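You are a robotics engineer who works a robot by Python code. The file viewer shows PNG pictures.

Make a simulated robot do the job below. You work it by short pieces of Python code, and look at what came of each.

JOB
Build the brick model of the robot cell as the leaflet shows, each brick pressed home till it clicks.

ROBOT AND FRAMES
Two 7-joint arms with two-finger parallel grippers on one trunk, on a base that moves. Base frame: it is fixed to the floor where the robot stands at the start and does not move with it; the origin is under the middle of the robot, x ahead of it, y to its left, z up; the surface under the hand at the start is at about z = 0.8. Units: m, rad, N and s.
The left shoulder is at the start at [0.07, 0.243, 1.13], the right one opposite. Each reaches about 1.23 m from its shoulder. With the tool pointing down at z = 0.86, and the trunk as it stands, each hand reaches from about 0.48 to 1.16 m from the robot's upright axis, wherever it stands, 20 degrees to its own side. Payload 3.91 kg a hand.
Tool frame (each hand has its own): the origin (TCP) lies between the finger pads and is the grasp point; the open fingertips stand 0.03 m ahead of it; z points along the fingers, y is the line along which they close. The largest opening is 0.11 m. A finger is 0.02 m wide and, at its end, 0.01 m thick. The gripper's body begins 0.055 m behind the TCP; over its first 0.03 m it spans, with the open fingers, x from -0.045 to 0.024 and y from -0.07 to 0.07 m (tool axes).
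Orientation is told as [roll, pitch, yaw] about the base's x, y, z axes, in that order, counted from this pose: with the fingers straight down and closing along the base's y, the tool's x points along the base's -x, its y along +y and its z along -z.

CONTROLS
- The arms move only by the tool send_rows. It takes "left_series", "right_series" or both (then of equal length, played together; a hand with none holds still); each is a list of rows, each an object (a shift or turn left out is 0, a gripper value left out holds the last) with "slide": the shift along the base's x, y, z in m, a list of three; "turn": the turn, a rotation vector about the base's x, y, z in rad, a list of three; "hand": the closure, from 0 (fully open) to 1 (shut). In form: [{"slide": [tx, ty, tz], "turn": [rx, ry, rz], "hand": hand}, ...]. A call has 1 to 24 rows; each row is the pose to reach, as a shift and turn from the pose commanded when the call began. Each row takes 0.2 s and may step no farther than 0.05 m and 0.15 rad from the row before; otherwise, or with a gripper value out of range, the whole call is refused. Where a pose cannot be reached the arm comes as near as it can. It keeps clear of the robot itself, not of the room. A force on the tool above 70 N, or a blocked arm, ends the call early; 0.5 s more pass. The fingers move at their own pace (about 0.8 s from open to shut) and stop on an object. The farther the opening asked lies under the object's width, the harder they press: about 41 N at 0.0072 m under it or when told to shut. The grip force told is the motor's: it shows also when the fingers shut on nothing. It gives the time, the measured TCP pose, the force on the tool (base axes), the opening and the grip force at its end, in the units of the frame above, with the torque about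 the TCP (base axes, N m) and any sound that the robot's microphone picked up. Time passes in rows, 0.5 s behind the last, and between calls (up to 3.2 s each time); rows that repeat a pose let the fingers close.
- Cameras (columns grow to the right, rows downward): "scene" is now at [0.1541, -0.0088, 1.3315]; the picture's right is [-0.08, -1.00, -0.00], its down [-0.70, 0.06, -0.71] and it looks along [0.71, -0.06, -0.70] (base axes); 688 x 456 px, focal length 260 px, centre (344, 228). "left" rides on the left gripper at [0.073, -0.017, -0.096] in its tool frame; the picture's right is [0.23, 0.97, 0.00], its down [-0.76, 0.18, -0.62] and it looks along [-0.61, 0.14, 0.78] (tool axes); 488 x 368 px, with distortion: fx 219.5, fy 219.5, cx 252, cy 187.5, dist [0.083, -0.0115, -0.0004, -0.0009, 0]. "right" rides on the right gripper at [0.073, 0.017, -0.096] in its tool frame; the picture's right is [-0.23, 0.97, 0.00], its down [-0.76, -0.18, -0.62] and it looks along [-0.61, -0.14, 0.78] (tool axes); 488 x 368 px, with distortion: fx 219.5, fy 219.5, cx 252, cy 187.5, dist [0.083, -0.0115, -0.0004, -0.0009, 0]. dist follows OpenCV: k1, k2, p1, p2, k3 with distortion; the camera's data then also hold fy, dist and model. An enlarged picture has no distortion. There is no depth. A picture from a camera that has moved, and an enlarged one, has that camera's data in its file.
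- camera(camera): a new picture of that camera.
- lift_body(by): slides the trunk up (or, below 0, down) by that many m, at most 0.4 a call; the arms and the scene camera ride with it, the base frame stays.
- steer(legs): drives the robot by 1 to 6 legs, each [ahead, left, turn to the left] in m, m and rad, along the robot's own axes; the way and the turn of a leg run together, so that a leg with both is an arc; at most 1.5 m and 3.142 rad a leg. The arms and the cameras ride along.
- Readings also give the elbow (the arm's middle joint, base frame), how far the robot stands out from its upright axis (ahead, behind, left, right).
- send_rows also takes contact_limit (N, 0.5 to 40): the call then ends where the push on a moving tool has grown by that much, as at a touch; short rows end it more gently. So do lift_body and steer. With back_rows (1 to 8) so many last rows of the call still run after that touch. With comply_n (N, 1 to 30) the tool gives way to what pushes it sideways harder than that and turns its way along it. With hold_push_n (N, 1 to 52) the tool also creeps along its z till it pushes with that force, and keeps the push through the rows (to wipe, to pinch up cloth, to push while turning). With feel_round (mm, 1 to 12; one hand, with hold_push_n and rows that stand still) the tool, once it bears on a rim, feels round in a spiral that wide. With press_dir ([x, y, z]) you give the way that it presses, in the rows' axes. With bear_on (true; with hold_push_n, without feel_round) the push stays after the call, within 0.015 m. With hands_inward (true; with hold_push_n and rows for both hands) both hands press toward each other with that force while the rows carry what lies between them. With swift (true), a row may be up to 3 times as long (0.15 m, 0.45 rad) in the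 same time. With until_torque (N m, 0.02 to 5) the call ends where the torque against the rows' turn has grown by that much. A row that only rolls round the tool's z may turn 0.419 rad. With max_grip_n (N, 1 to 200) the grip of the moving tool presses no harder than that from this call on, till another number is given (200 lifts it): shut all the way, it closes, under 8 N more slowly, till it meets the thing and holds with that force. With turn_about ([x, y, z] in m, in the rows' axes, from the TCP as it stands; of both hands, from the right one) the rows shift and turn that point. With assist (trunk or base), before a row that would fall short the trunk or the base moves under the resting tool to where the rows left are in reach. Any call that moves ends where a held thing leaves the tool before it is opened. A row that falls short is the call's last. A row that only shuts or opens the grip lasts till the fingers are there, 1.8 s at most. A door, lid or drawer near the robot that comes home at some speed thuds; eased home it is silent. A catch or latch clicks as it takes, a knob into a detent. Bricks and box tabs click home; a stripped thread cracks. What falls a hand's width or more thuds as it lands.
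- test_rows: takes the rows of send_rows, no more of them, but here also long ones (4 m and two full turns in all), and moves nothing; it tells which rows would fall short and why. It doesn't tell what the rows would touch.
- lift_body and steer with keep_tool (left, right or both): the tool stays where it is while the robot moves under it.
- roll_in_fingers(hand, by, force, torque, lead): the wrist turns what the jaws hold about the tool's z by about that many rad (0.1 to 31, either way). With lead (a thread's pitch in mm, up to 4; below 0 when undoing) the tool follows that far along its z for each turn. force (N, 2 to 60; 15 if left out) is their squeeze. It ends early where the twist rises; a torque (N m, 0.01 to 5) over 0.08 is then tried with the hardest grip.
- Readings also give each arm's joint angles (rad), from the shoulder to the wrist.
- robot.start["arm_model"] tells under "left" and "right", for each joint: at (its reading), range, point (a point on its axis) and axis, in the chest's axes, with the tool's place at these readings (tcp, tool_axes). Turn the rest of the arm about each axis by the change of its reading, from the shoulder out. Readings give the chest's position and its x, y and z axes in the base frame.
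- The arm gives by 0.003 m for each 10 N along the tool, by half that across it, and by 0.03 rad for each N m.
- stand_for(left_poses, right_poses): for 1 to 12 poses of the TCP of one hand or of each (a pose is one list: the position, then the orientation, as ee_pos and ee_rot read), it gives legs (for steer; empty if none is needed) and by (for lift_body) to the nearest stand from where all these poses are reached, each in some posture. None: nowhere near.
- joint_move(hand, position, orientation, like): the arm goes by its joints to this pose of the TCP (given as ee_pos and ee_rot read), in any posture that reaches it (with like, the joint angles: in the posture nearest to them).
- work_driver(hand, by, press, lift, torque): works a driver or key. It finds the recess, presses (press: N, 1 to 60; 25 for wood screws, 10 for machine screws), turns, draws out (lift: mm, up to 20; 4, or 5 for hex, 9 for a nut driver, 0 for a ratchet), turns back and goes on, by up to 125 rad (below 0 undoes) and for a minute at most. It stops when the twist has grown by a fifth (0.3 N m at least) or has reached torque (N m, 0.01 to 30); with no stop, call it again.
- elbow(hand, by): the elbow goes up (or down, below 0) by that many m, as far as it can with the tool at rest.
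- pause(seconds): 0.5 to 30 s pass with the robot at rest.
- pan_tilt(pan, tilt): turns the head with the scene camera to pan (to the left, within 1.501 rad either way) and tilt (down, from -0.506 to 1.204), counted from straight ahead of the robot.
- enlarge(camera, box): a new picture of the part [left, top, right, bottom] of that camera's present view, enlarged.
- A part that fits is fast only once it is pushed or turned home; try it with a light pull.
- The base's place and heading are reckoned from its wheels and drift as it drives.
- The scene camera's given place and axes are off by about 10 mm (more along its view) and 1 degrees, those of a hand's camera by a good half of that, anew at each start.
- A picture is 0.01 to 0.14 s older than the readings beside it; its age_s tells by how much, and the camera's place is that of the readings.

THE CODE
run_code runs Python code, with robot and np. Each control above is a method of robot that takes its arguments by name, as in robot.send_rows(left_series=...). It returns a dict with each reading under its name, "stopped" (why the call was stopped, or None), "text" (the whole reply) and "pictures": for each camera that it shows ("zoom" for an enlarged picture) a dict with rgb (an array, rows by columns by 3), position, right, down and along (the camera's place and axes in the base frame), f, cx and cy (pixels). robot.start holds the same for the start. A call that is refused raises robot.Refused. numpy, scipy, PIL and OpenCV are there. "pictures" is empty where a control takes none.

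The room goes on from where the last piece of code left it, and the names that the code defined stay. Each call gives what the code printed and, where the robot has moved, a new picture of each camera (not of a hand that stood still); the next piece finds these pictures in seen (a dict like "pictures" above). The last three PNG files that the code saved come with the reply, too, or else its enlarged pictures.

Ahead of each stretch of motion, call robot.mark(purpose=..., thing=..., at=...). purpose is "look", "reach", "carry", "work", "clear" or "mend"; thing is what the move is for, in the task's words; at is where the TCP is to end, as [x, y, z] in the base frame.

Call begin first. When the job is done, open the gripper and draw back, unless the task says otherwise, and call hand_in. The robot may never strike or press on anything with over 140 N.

Request:
begin()

```text
The code runs in /workdir/runs/start0.
time: 0.0
left_ee_pos: [0.6173, 0.177, 1.0884]
left_ee_rot: [0.002, 0.002, 0.001]
left_force: [0.0, -0.2, -0.3]
left_torque: [0.01, 0.0, 0.02]
left_opening: 0.1101
left_grasp_force: 0.0
left_joint angles: [1.513, 0.85, -1.173, 2.15, -1.41, 1.887, -1.822]
left_elbow: [0.4534, 0.6276, 1.1222]
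right_ee_pos: [0.657, -0.3527, 1.0764]
right_ee_rot: [0.0, 0.003, -0.002]
right_force: [0.8, -0.1, 0.4]
right_torque: [0.0, 0.03, 0.01]
right_opening: 0.1102
right_grasp_force: 0.0
right_joint angles: [1.239, 1.049, -0.864, 2.053, -1.532, 2.011, -2.189]
right_elbow: [0.3561, -0.6971, 1.0555]
trunk travel left (down, up): [-0.575, 0.365]
robot x, y, heading: [-0.0019, 0.0018, 0.003]
stands out: [0.722, 0.27, 0.715, 0.795]
chest position: [0.0106, -0.0, 1.1291]
chest axes: [[1.0, 0.0, -0.0087], [0.0, 1.0, 0.0009], [0.0087, -0.0009, 1.0]]
head pan, tilt: [-0.08, 0.771]
at 0 s; pictures: scene, right, left
```

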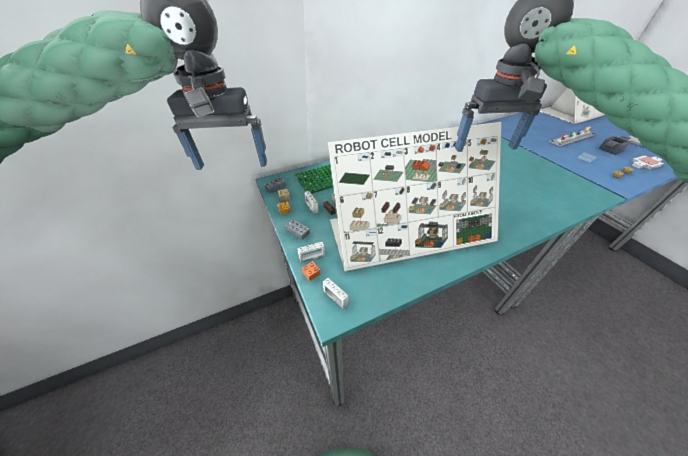

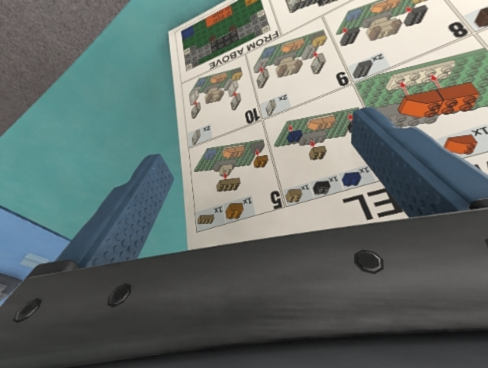

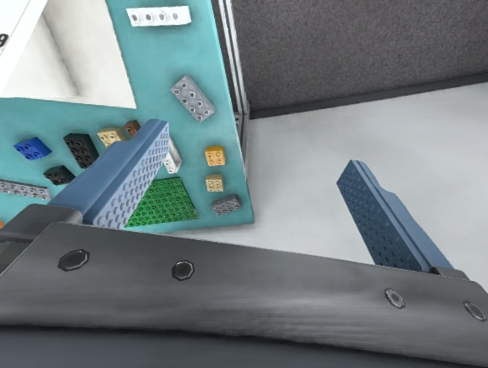

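```python
from PIL import Image
import cv2, json
print(robot.start.keys())
print(robot.start['arm_model'])
for k,v in robot.start['pictures'].items():
    print(k,{a:b for a,b in v.items() if a!='rgb'})
r=robot.enlarge(camera='scene',box=[320,115,510,275])
z=r['pictures']['zoom']; print(z['rgb'].shape,{a:b for a,b in z.items() if a!='rgb'})
Image.fromarray(z['rgb']).save('leaf.png')
```

```text
dict_keys(['stopped', 'text', 'time', 'left_ee_pos', 'left_ee_rot', 'left_force', 'left_torque', 'left_opening', 'left_grasp_force', 'left_joint angles', 'left_elbow', 'right_ee_pos', 'right_ee_rot', 'right_force', 'right_torque', 'right_opening', 'right_grasp_force', 'right_joint angles', 'right_elbow', 'trunk travel left (down, up)', 'robot x, y, heading', 'stands out', 'chest position', 'chest axes', 'head pan, tilt', 'pictures', 'arm_model'])
{'left': {'at': [1.51355, 0.8491, -1.17199, 2.15059, -1.41058, 1.88618, -1.82247], 'range': [[-1.15192, 2.96706], [-0.40143, 2.56563], [-2.56563, 2.56563], [0.03491, 2.51327], [-2.86234, 2.86234], [-2.00713, 2.00713], [-3.00197, 3.00197]], 'point': [[0.0601, 0.1569, 0.0011], [0.0602, 0.2436, 0.001], [0.1672, 0.3654, -0.0043], [0.4433, 0.6269, -0.0035], [0.5154, 0.4909, 0.053], [0.5943, 0.1785, 0.1598], [0.5952, 0.1784, 0.1048]], 'axis': [[0.0, -1.0, 0.0009], [0.0485, 0.0009, 0.9988], [-0.6599, -0.7507, 0.0328], [0.2464, -0.2574, -0.9344], [-0.2323, 0.9203, -0.3148], [0.9682, 0.2498, 0.0158], [-0.0165, 0.0008, 0.9999]], 'slides': [False, False, False, False, False, False, False], 'tcp': [0.5974, 0.1783, -0.0301], 'tool_axes': [[-0.9999, -0.0008, -0.0165], [-0.0008, 1.0, -0.0008], [0.0165, -0.0008, -0.9999]]}, 'right': {'at': [1.23918, 1.04947, -0.86394, 2.05268, -1.53205, 2.01027, -2.18952], 'range': [[-1.15192, 2.96706], [-0.40143, 2.56563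], [-2.56563, 2.56563], [0.03491, 2.51327], [-2.86234, 2.86234], [-2.00713, 2.00713], [-3.00197, 3.00197]], 'point': [[0.0601, -0.1548, 0.0014], [0.0601, -0.2414, 0.0015], [0.1368, -0.3821, -0.024], [0.3464, -0.6964, -0.0684], [0.459, -0.6005, 0.0025], [0.6347, -0.35, 0.1495], [0.6356, -0.3501, 0.0945]], 'axis': [[0.0, -1.0, 0.0009], [-0.3173, -0.0009, -0.9483], [0.4723, -0.8673, -0.1572], [-0.2928, -0.3226, 0.9001], [0.5177, 0.7379, 0.4329], [-0.8146, 0.5798, -0.0141], [0.0163, -0.0014, -0.9999]], 'slides': [False, False, False, False, False, False, False], 'tcp': [0.6378, -0.3503, -0.0405], 'tool_axes': [[-0.9999, -0.0002, -0.0163], [-0.0002, 1.0, -0.0014], [0.0163, -0.0014, -0.9999]]}}
scene {'position': array([ 0.1541, -0.0088,  1.3315]), 'right': array([-8.050e-02, -9.968e-01, -2.000e-04]), 'down': array([-0.7007,  0.0568, -0.7112]), 'along': array([ 0.7089, -0.0571, -0.703 ]), 'f': 260.3, 'cx': 344.0, 'cy': 228.0, 'age_s': 0.077}
right {'position': array([ 0.5843, -0.3369,  1.1707]), 'right': array([2.270e-01, 9.739e-01, 1.000e-04]), 'down': array([ 0.7617, -0.1777,  0.6231]), 'along': array([ 0.6069, -0.1413, -0.7821]), 'f': 219.5, 'cx': 252.0, 'cy': 187.5, 'fy': 219.5, 'dist': array([ 0.083 , -0.0115, -0.0004, -0.0009,  0.    ]), 'model': 'radial', 'age_s': 0.094}
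left {'position': array([0.5447, 0.1596, 1.185 ]), 'right': array([-2.281e-01,  9.737e-01,  6.000e-04]), 'down': array([0.7614, 0.178 , 0.6233]), 'along': array([ 0.6068,  0.1426, -0.782 ]), 'f': 219.5, 'cx': 252.0, 'cy': 187.5, 'fy': 219.5, 'dist': array([ 0.083 , -0.0115, -0.0004, -0.0009,  0.    ]), 'model': 'radial', 'age_s': 0.088}
(456, 688, 3) {'position': array([ 0.1541, -0.0088,  1.3315]), 'right': array([-8.050e-02, -9.968e-01, -2.000e-04]), 'down': array([-0.7007,  0.0568, -0.7112]), 'along': array([ 0.7089, -0.0571, -0.703 ]), 'f': 741.9, 'cx': 141.7, 'cy': 322.0, 'age_s': 0.077}
at 0 s; pictures: leaf.png
```

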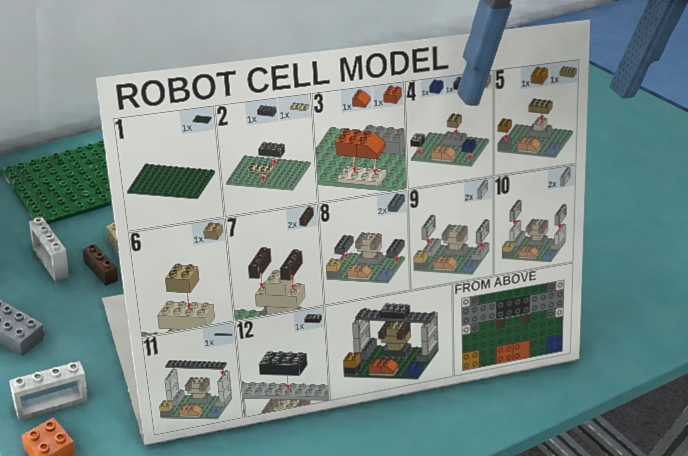

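```python
def zoom(cam,box,name=None,up=1):
    r=robot.enlarge(camera=cam,box=list(box))
    z=r['pictures']['zoom']
    if name:
        im=Image.fromarray(z['rgb'])
        if up!=1: im=im.resize((int(im.width*up),int(im.height*up)),Image.LANCZOS)
        im.save(name)
    return z
zoom('scene',[330,143,420,203],'a.png',2)
zoom('scene',[400,135,500,201],'b.png',2)
zoom('scene',[335,185,425,245],'c.png',2)
```

```text
at 0 s; pictures: a.png, b.png, c.png
```

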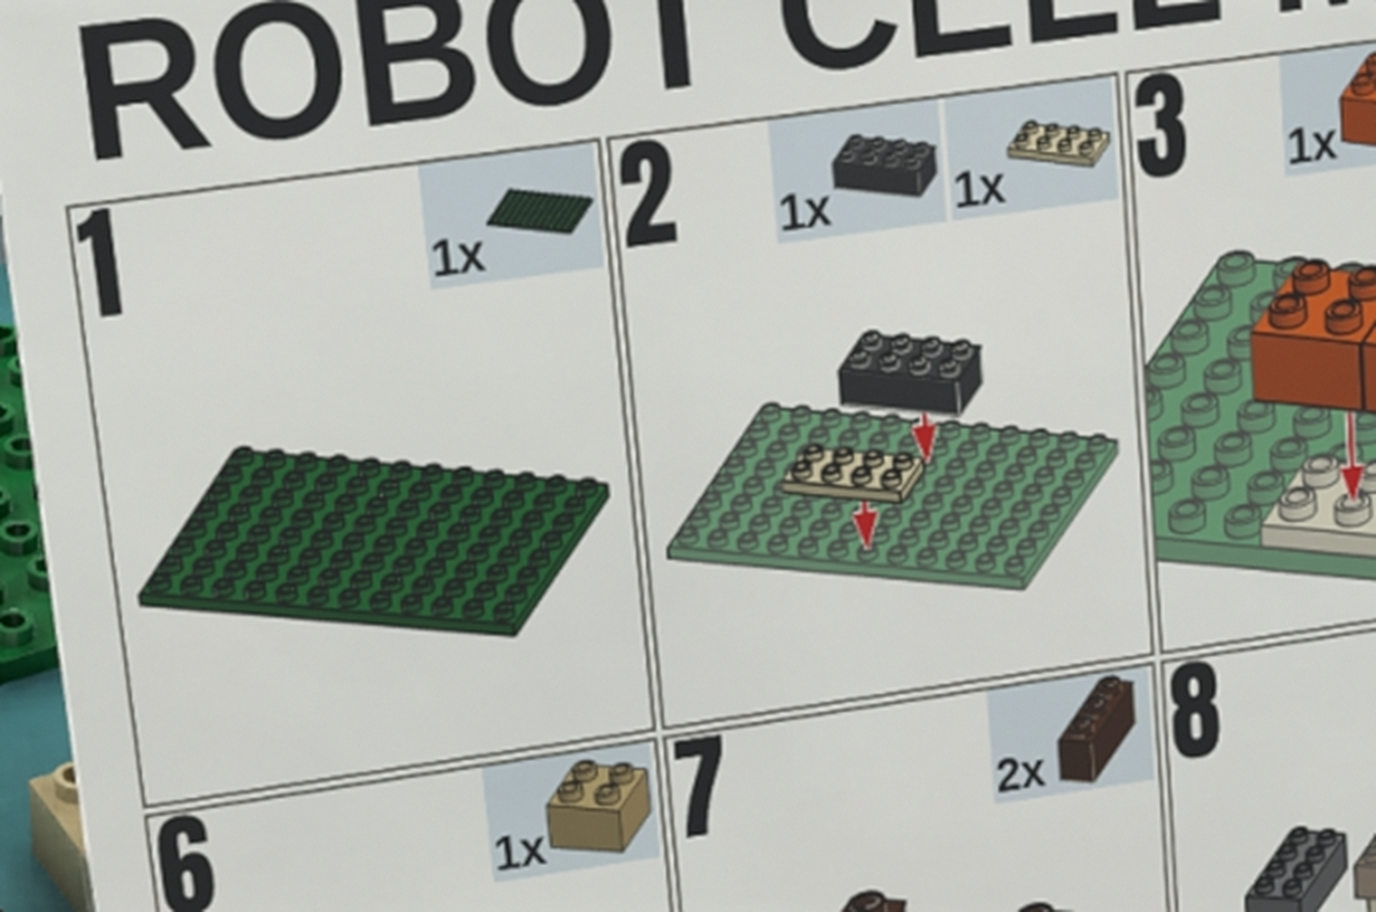

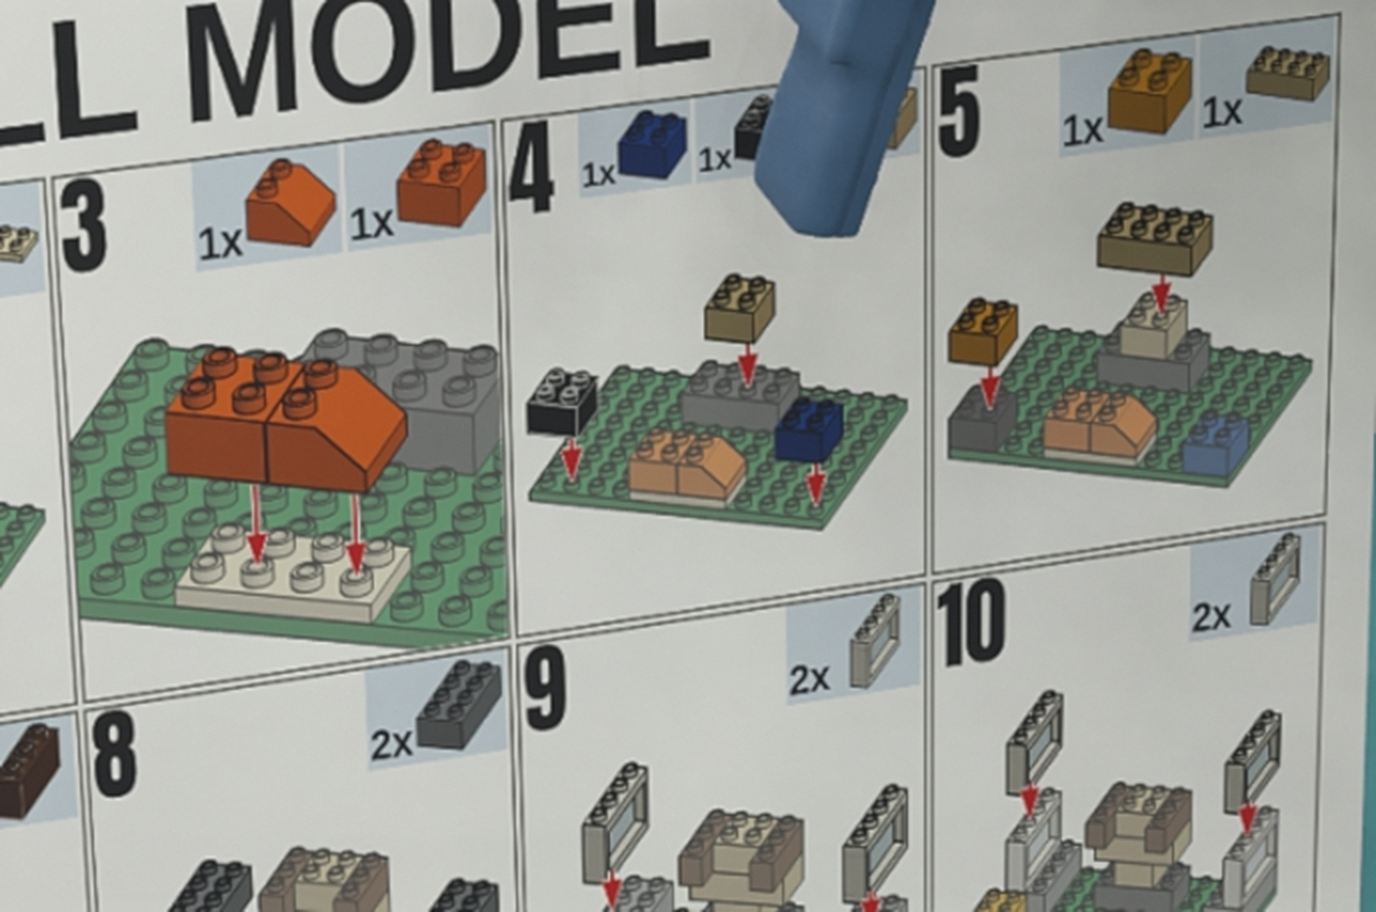

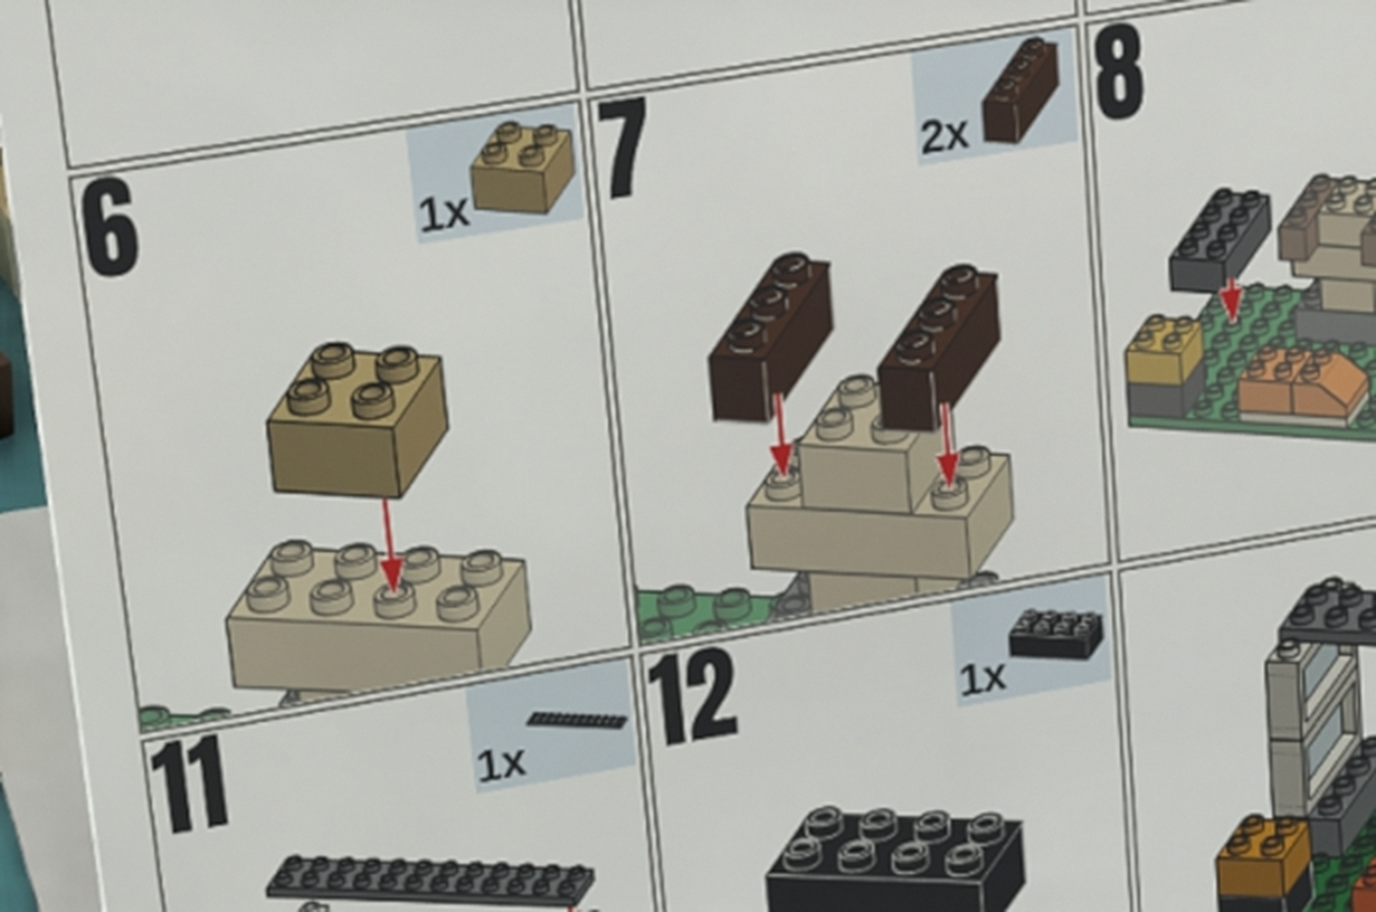

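```python
zoom('scene',[405,170,500,233],'a.png',2)
zoom('scene',[340,215,425,272],'b.png',2)
zoom('scene',[410,200,500,260],'c.png',2)
```

```text
at 0 s; pictures: a.png, b.png, c.png
```

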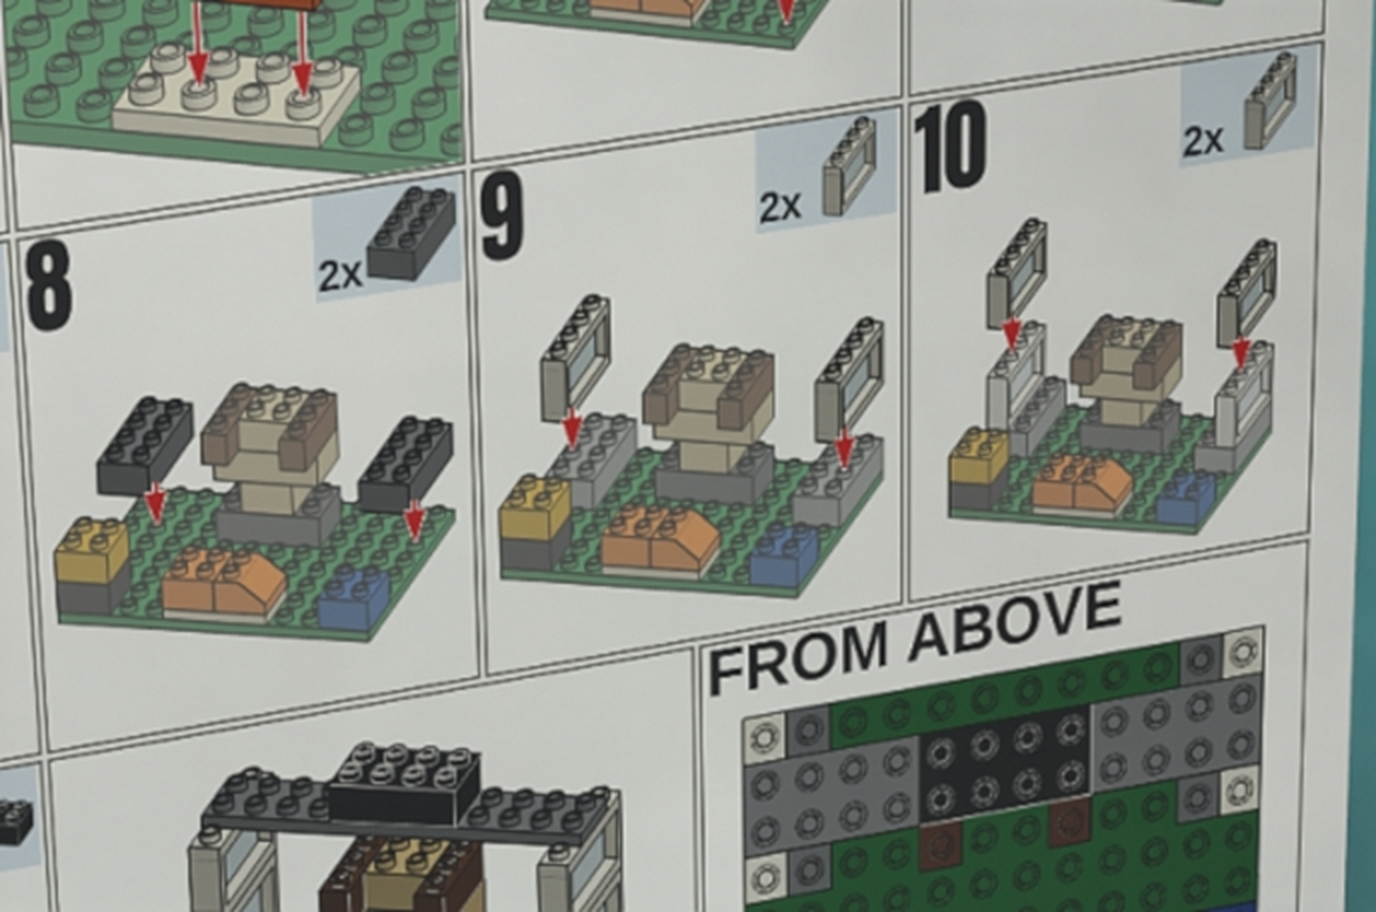

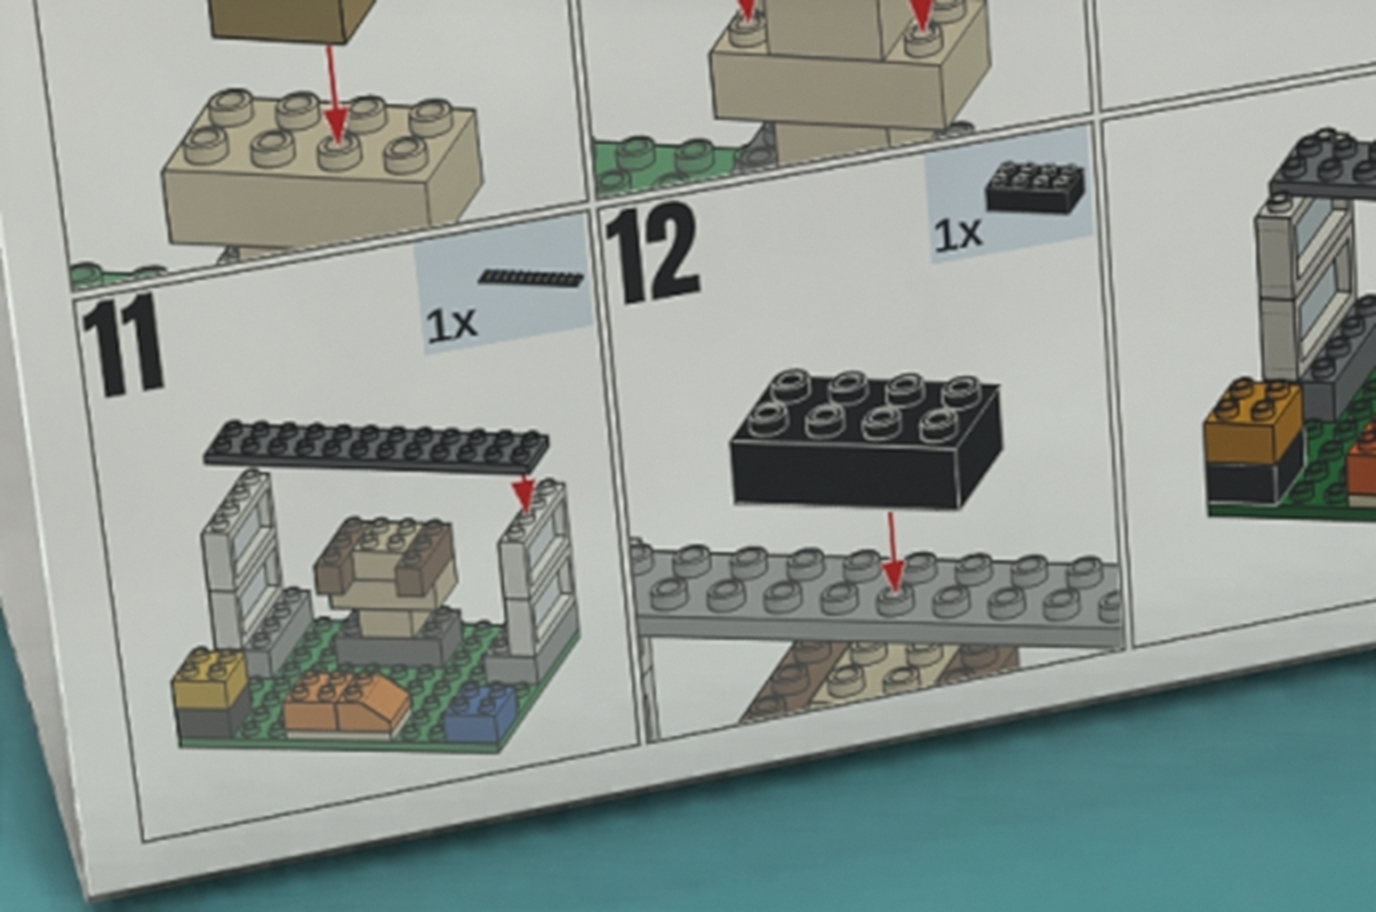

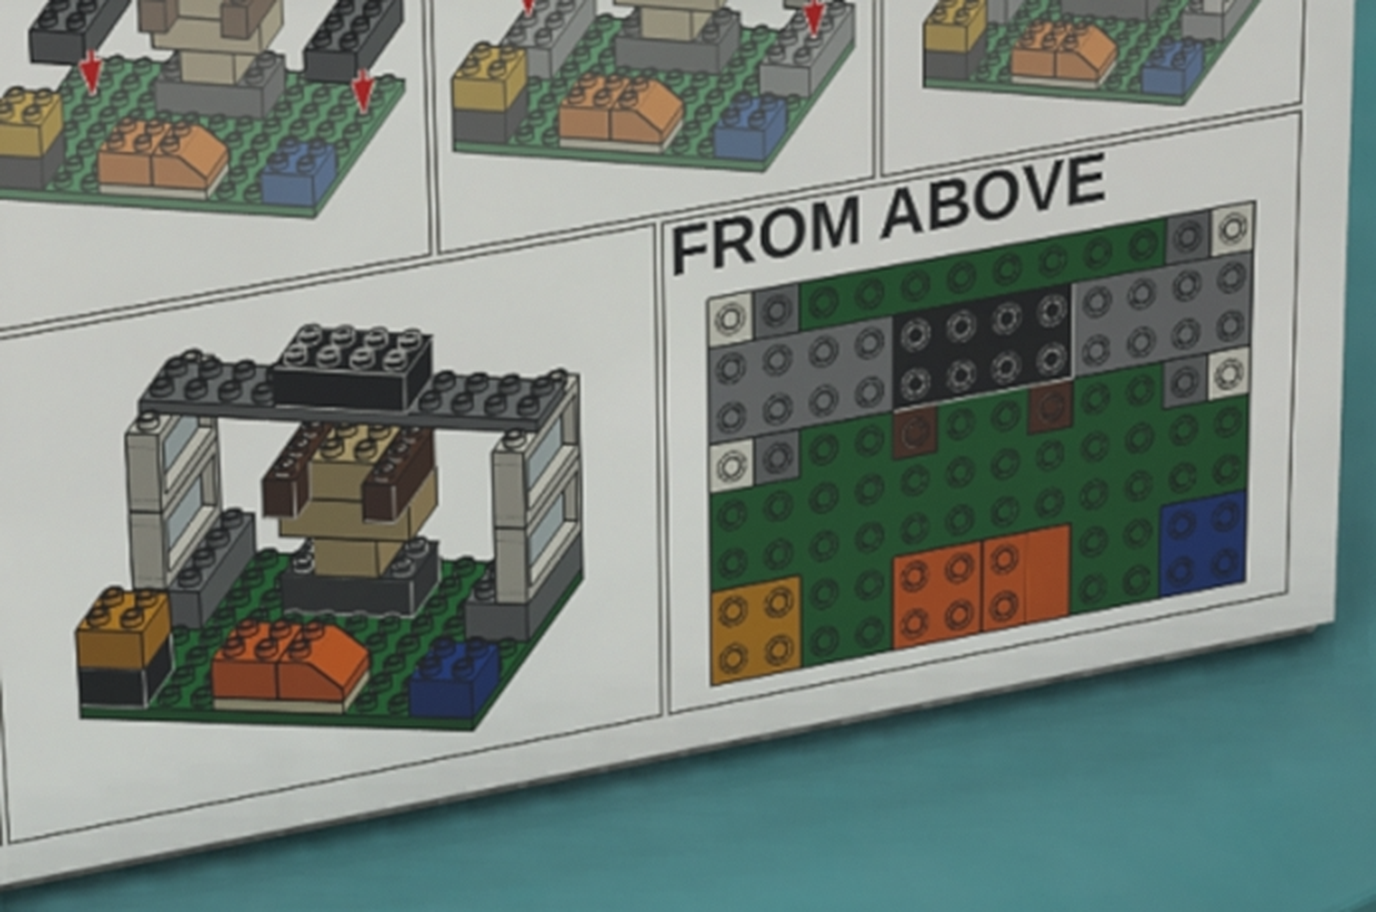

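```python
zoom('scene',[240,155,380,320],'a.png',2)
zoom('left',[0,0,270,240],'b.png',2)
zoom('right',[165,0,488,250],'c.png',2)
```

```text
at 0 s; pictures: a.png, b.png, c.png
```

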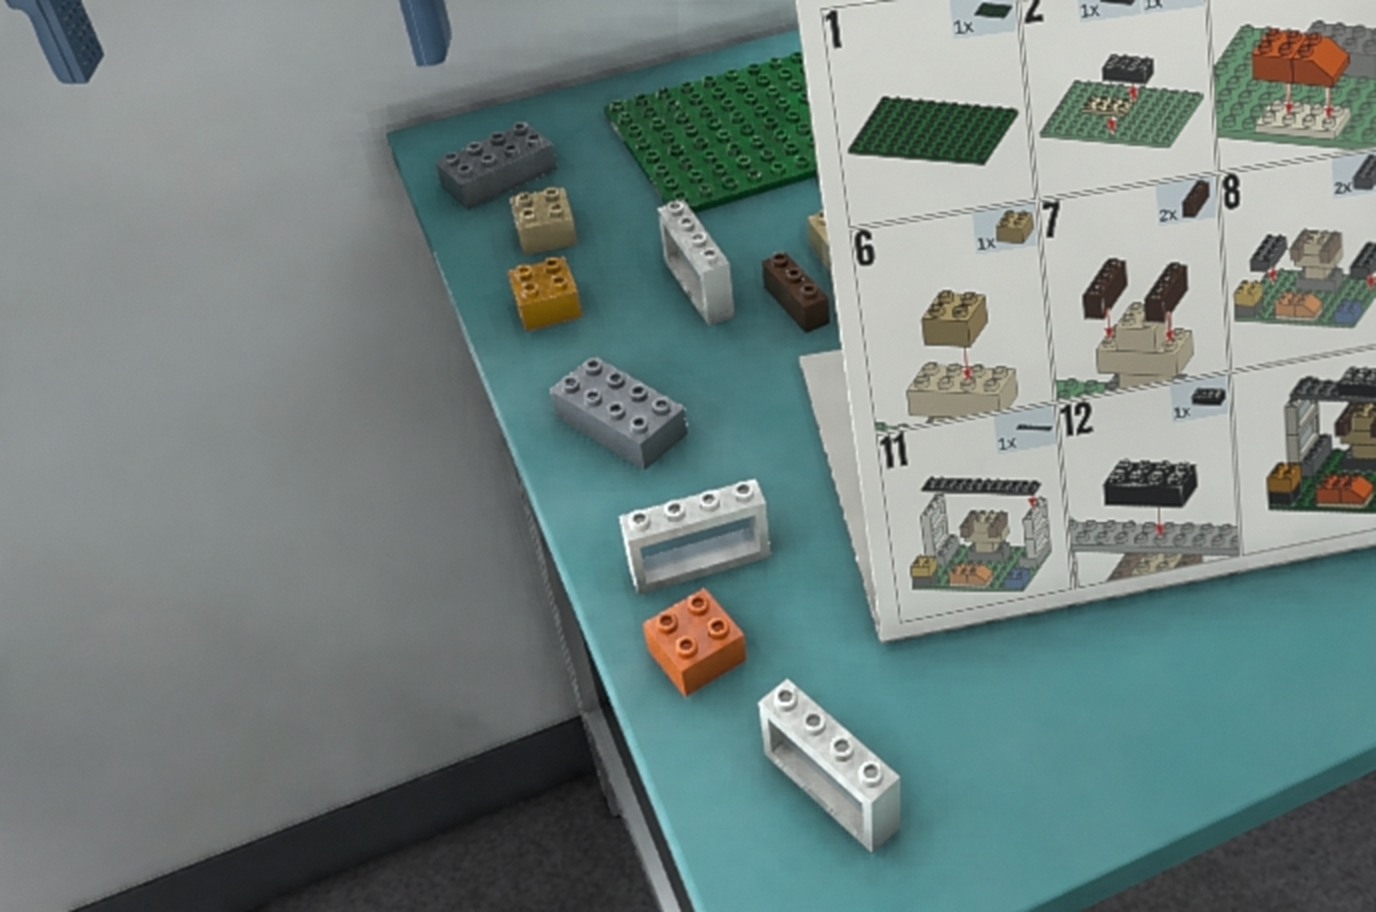

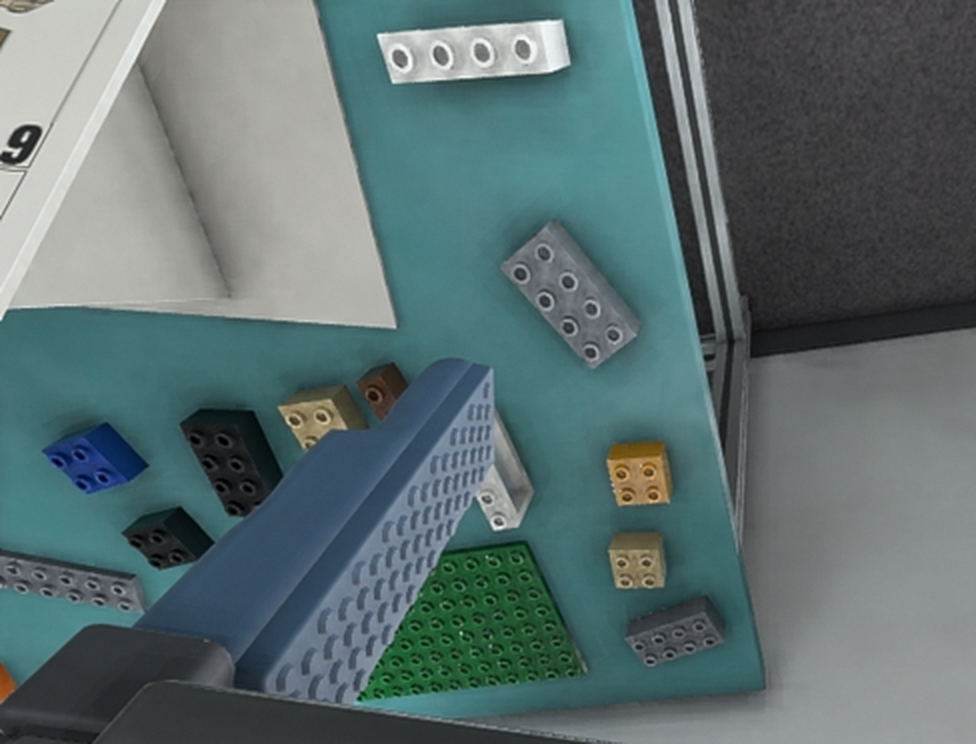

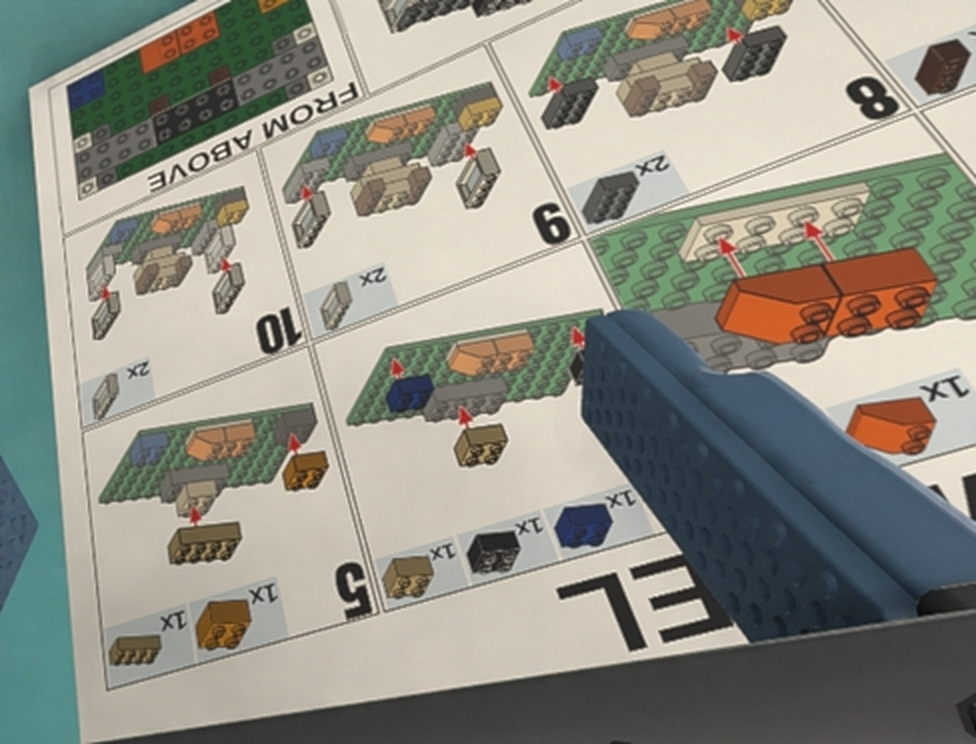

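```python
def ray(p,u,v):
    if 'dist' in p and p.get('dist') is not None:
        K=np.array([[p['f'],0,p['cx']],[0,p.get('fy',p['f']),p['cy']],[0,0,1]])
        x,y=cv2.undistortPoints(np.array([[[u,v]]],float),K,np.array(p['dist']))[0,0]
    else:
        x=(u-p['cx'])/p['f']; y=(v-p['cy'])/p['f']
    d=np.array(p['along'])+x*np.array(p['right'])+y*np.array(p['down'])
    return np.array(p['position']),d
def bp(p,u,v,z):
    o,d=ray(p,u,v); return o+d*(z-o[2])/d[2]
def proj(p,P):
    P=np.atleast_2d(P)-np.array(p['position'])
    c=np.stack([P@np.array(p['right']),P@np.array(p['down']),P@np.array(p['along'])],1)
    x=c[:,0]/c[:,2]; y=c[:,1]/c[:,2]
    if 'dist' in p and p.get('dist') is not None:
        k1,k2,p1,p2,k3=p['dist']; r2=x*x+y*y; s=1+k1*r2+k2*r2**2+k3*r2**3
        x,y=x*s+2*p1*x*y+p2*(r2+2*x*x), y*s+p1*(r2+2*y*y)+2*p2*x*y
    return np.stack([p['f']*x+p['cx'],p.get('fy',p['f'])*y+p['cy']],1)
np.set_printoptions(precision=4,suppress=True,linewidth=160)
S=robot.start['pictures']['scene']; L=robot.start['pictures']['left']
for n,(u,v) in dict(tfl=(256,178),tnl=(324,345),tnr=(625,200),leafL=(345,271),leafR=(497,240),plate=(296,174),plate2=(311,193),win=(335,300),org=(311,274),far=(330,161)).items():
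    print(n,bp(S,u,v,0.8))
for n,(u,v) in dict(corner=(256,225),plateA=(198,219),plateB=(181,178),stand=(136,108),blue=(35,152),gp=(20,192)).items():
    print(n,bp(L,u,v,0.8))
print(robot.start['text'])
```

```text
tfl [0.9713 0.2436 0.8   ]
tnl [0.3621 0.0146 0.8   ]
tnr [ 0.7455 -0.975   0.8   ]
leafL [ 0.5381 -0.0422  0.8   ]
leafR [ 0.6086 -0.4713  0.8   ]
plate [0.9858 0.1012 0.8   ]
plate2 [0.8659 0.0451 0.8   ]
win [ 0.46   -0.0129  0.8   ]
org [0.5359 0.0421 0.8   ]
far [ 1.0676 -0.0273  0.8   ]
corner [0.962  0.2682 0.8   ]
plateA [0.9729 0.1208 0.8   ]
plateB [0.8528 0.0753 0.8   ]
stand [ 0.7202 -0.0013  0.8   ]
blue [ 0.8533 -0.1858  0.8   ]
gp [ 0.9677 -0.2469  0.8   ]
time: 0.0
left_ee_pos: [0.6173, 0.177, 1.0884]
left_ee_rot: [0.002, 0.002, 0.001]
left_force: [0.0, -0.2, -0.3]
left_torque: [0.01, 0.0, 0.02]
left_opening: 0.1101
left_grasp_force: 0.0
left_joint angles: [1.513, 0.85, -1.173, 2.15, -1.41, 1.887, -1.822]
left_elbow: [0.4534, 0.6276, 1.1222]
right_ee_pos: [0.657, -0.3527, 1.0764]
right_ee_rot: [0.0, 0.003, -0.002]
right_force: [0.8, -0.1, 0.4]
right_torque: [0.0, 0.03, 0.01]
right_opening: 0.1102
right_grasp_force: 0.0
right_joint angles: [1.239, 1.049, -0.864, 2.053, -1.532, 2.011, -2.189]
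right_elbow: [0.3561, -0.6971, 1.0555]
trunk travel left (down, up): [-0.575, 0.365]
robot x, y, heading: [-0.0019, 0.0018, 0.003]
stands out: [0.722, 0.27, 0.715, 0.795]
chest position: [0.0106, -0.0, 1.1291]
chest axes: [[1.0, 0.0, -0.0087], [0.0, 1.0, 0.0009], [0.0087, -0.0009, 1.0]]
head pan, tilt: [-0.08, 0.771]
at 0 s; pictures: none, as the robot has not moved
```

```python
Image.fromarray(S['rgb']).resize((1376,912),Image.LANCZOS).save('a.png')
R0=robot.start['pictures']['right']
Image.fromarray(R0['rgb']).resize((976,736),Image.LANCZOS).save('b.png')
Image.fromarray(L['rgb']).resize((976,736),Image.LANCZOS).save('c.png')
for uv in [(0,410),(150,350),(290,295),(560,215),(640,250)]: print(uv,bp(S,*uv,0))
for uv in [(250,120),(488,82)]: print(uv,bp(L,*uv,0))
def tri(obs):
    A=np.zeros((3,3));b=np.zeros(3)
    for p,u,v in obs:
        o,d=ray(p,u,v); d=d/np.linalg.norm(d); M=np.eye(3)-np.outer(d,d); A+=M;b+=M@o
    X=np.linalg.solve(A,b)
    return X,[np.round(proj(p,X)[0]-[u,v],1) for p,u,v in obs]
print(tri([(S,501,123),(R0,188,250)]))
print(tri([(S,497,240),(R0,168,32)]))
```

```text
(0, 410) [0.5151 1.4336 0.    ]
(150, 350) [0.7201 0.9067 0.    ]
(290, 295) [0.9735 0.2381 0.    ]
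(560, 215) [ 1.5044 -1.7779  0.    ]
(640, 250) [ 1.1277 -2.0772  0.    ]
(250, 120) [1.0037 0.2566 0.    ]
(488, 82) [0.5912 1.3163 0.    ]
(array([ 0.6763, -0.3902,  1.0993]), [array([1.6, 0.7]), array([6. , 2.9])])
(array([ 0.5858, -0.4459,  0.8273]), [array([-0.7, -0.1]), array([-1.5, -0.6])])
at 0 s; pictures: a.png, b.png, c.png
```

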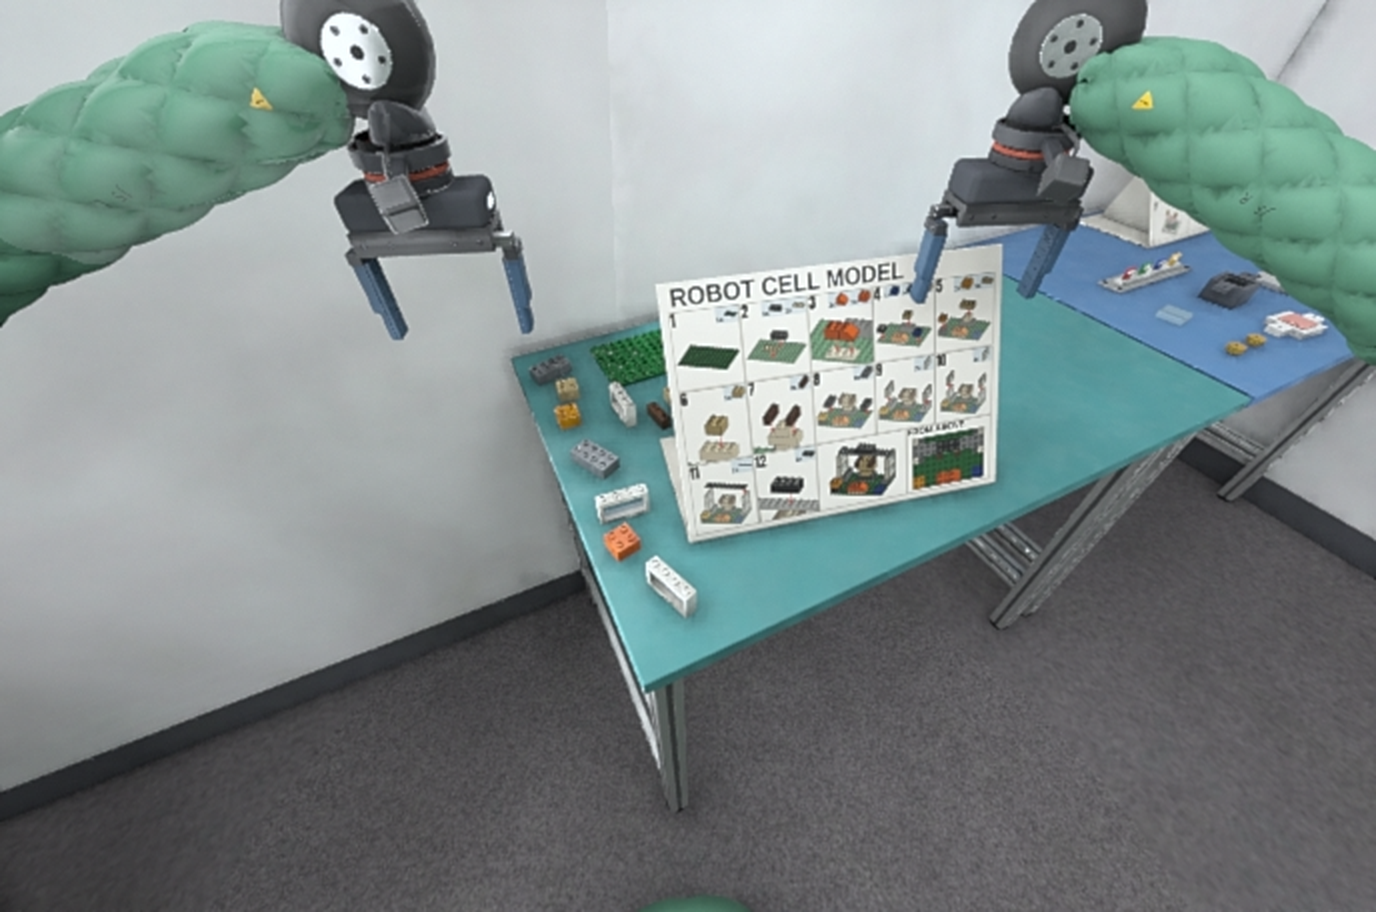

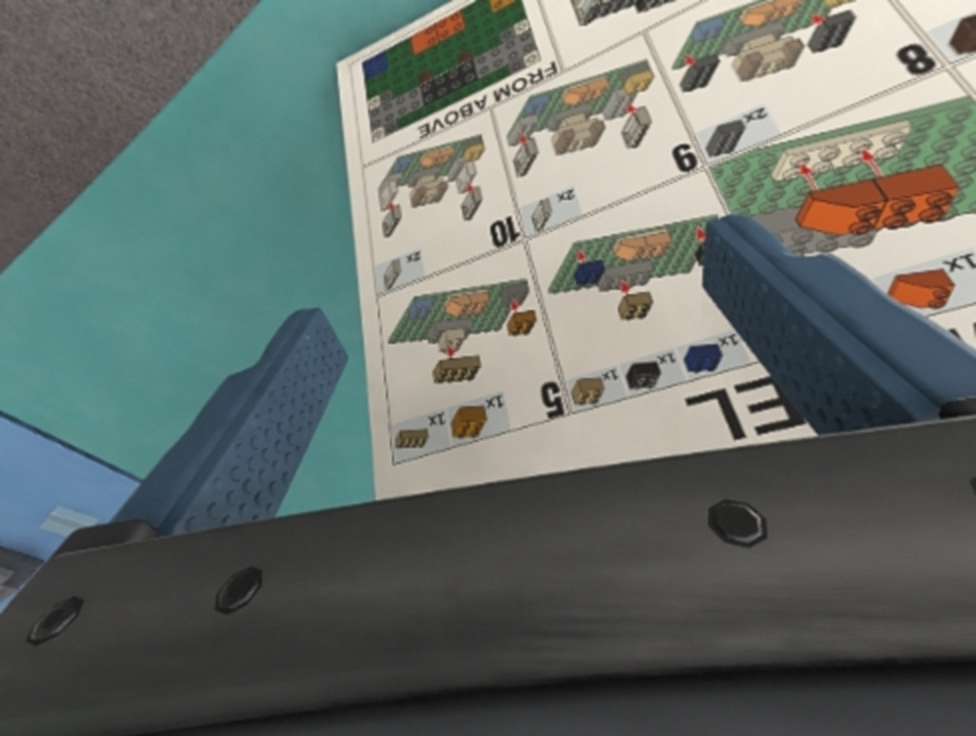

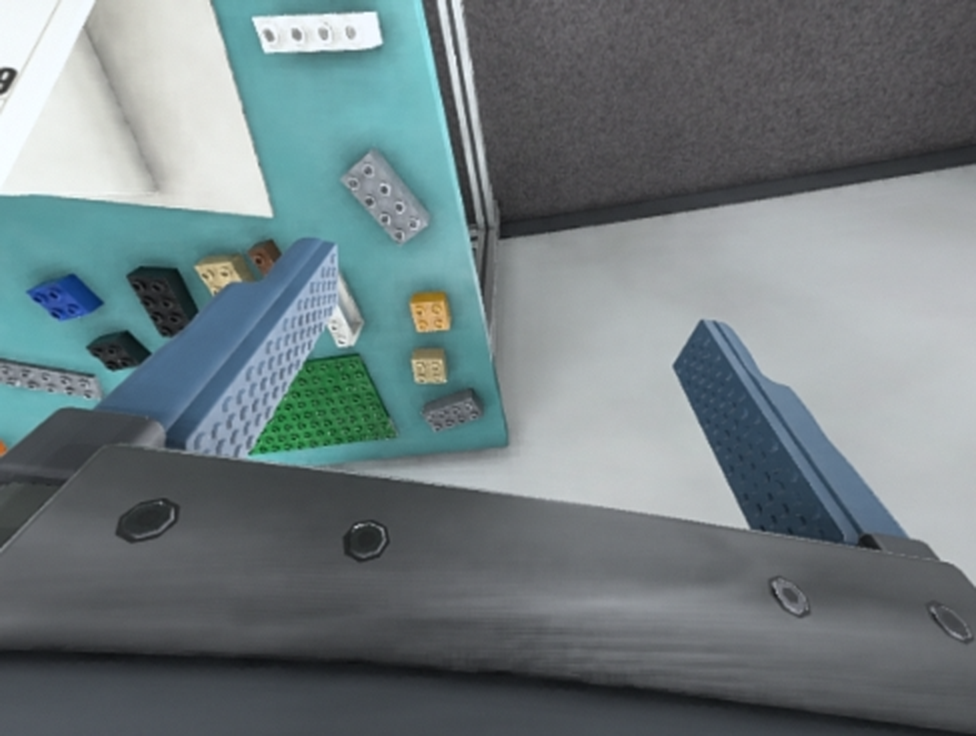

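```python
robot.mark(purpose='look',thing='bricks behind the leaflet',at=[0.617,0.177,1.39])
r=robot.lift_body(by=0.30)
print(r['text'])
```

```text
time: 4.4
left_ee_pos: [0.618, 0.1753, 1.3882]
left_ee_rot: [0.002, 0.002, 0.003]
left_force: [-0.7, -0.1, 0.5]
left_torque: [0.02, -0.01, 0.01]
left_opening: 0.1101
left_grasp_force: 0.2
left_joint angles: [1.511, 0.85, -1.168, 2.154, -1.408, 1.89, -1.819]
left_elbow: [0.454, 0.6266, 1.422]
right_ee_pos: [0.6582, -0.3524, 1.3761]
right_ee_rot: [0.002, 0.003, -0.002]
right_force: [0.8, 0.2, 0.2]
right_torque: [0.01, 0.0, 0.0]
right_opening: 0.1102
right_grasp_force: 0.0
right_joint angles: [1.236, 1.051, -0.859, 2.056, -1.531, 2.012, -2.189]
right_elbow: [0.3541, -0.6974, 1.3537]
trunk travel left (down, up): [-0.875, 0.065]
robot x, y, heading: [-0.0019, 0.0018, 0.003]
stands out: [0.724, 0.27, 0.715, 0.796]
chest position: [0.0121, -0.0016, 1.4284]
chest axes: [[1.0, 0.0, -0.009], [0.0, 1.0, 0.001], [0.009, -0.001, 1.0]]
head pan, tilt: [-0.08, 0.771]
at 4 s; pictures: scene, right, left
```

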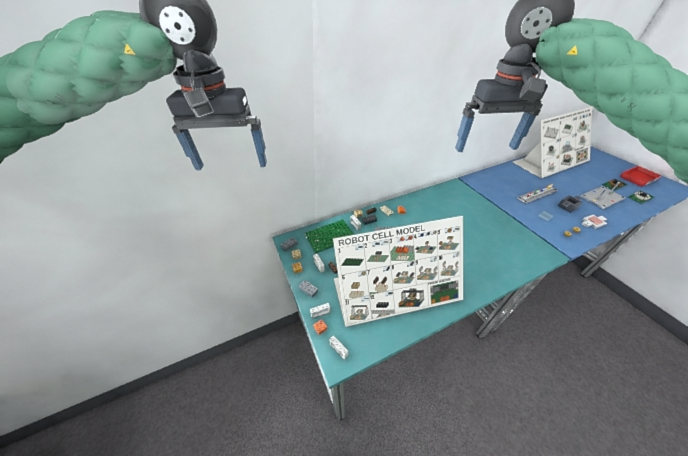

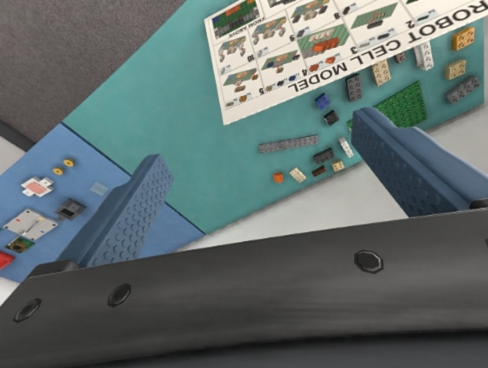

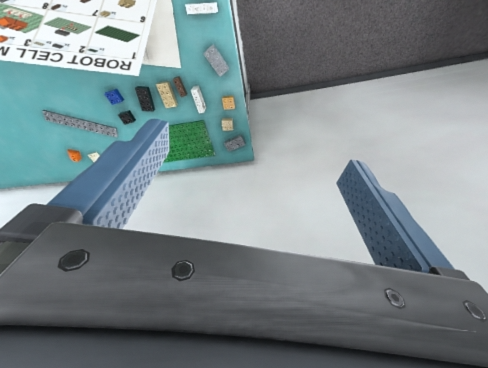

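```python
S1=seen['scene'];L1=seen['left'];R1=seen['right']
zS=zoom('scene',[268,190,420,290],'a.png',2)
zR=zoom('right',[245,60,410,200],'b.png',3)
zL=zoom('left',[35,30,260,190],'c.png',3)
print(zS['rgb'].shape,zR['rgb'].shape,zL['rgb'].shape)
```

```text
(456, 688, 3) (372, 488, 3) (372, 488, 3)
at 4 s; pictures: a.png, b.png, c.png
```

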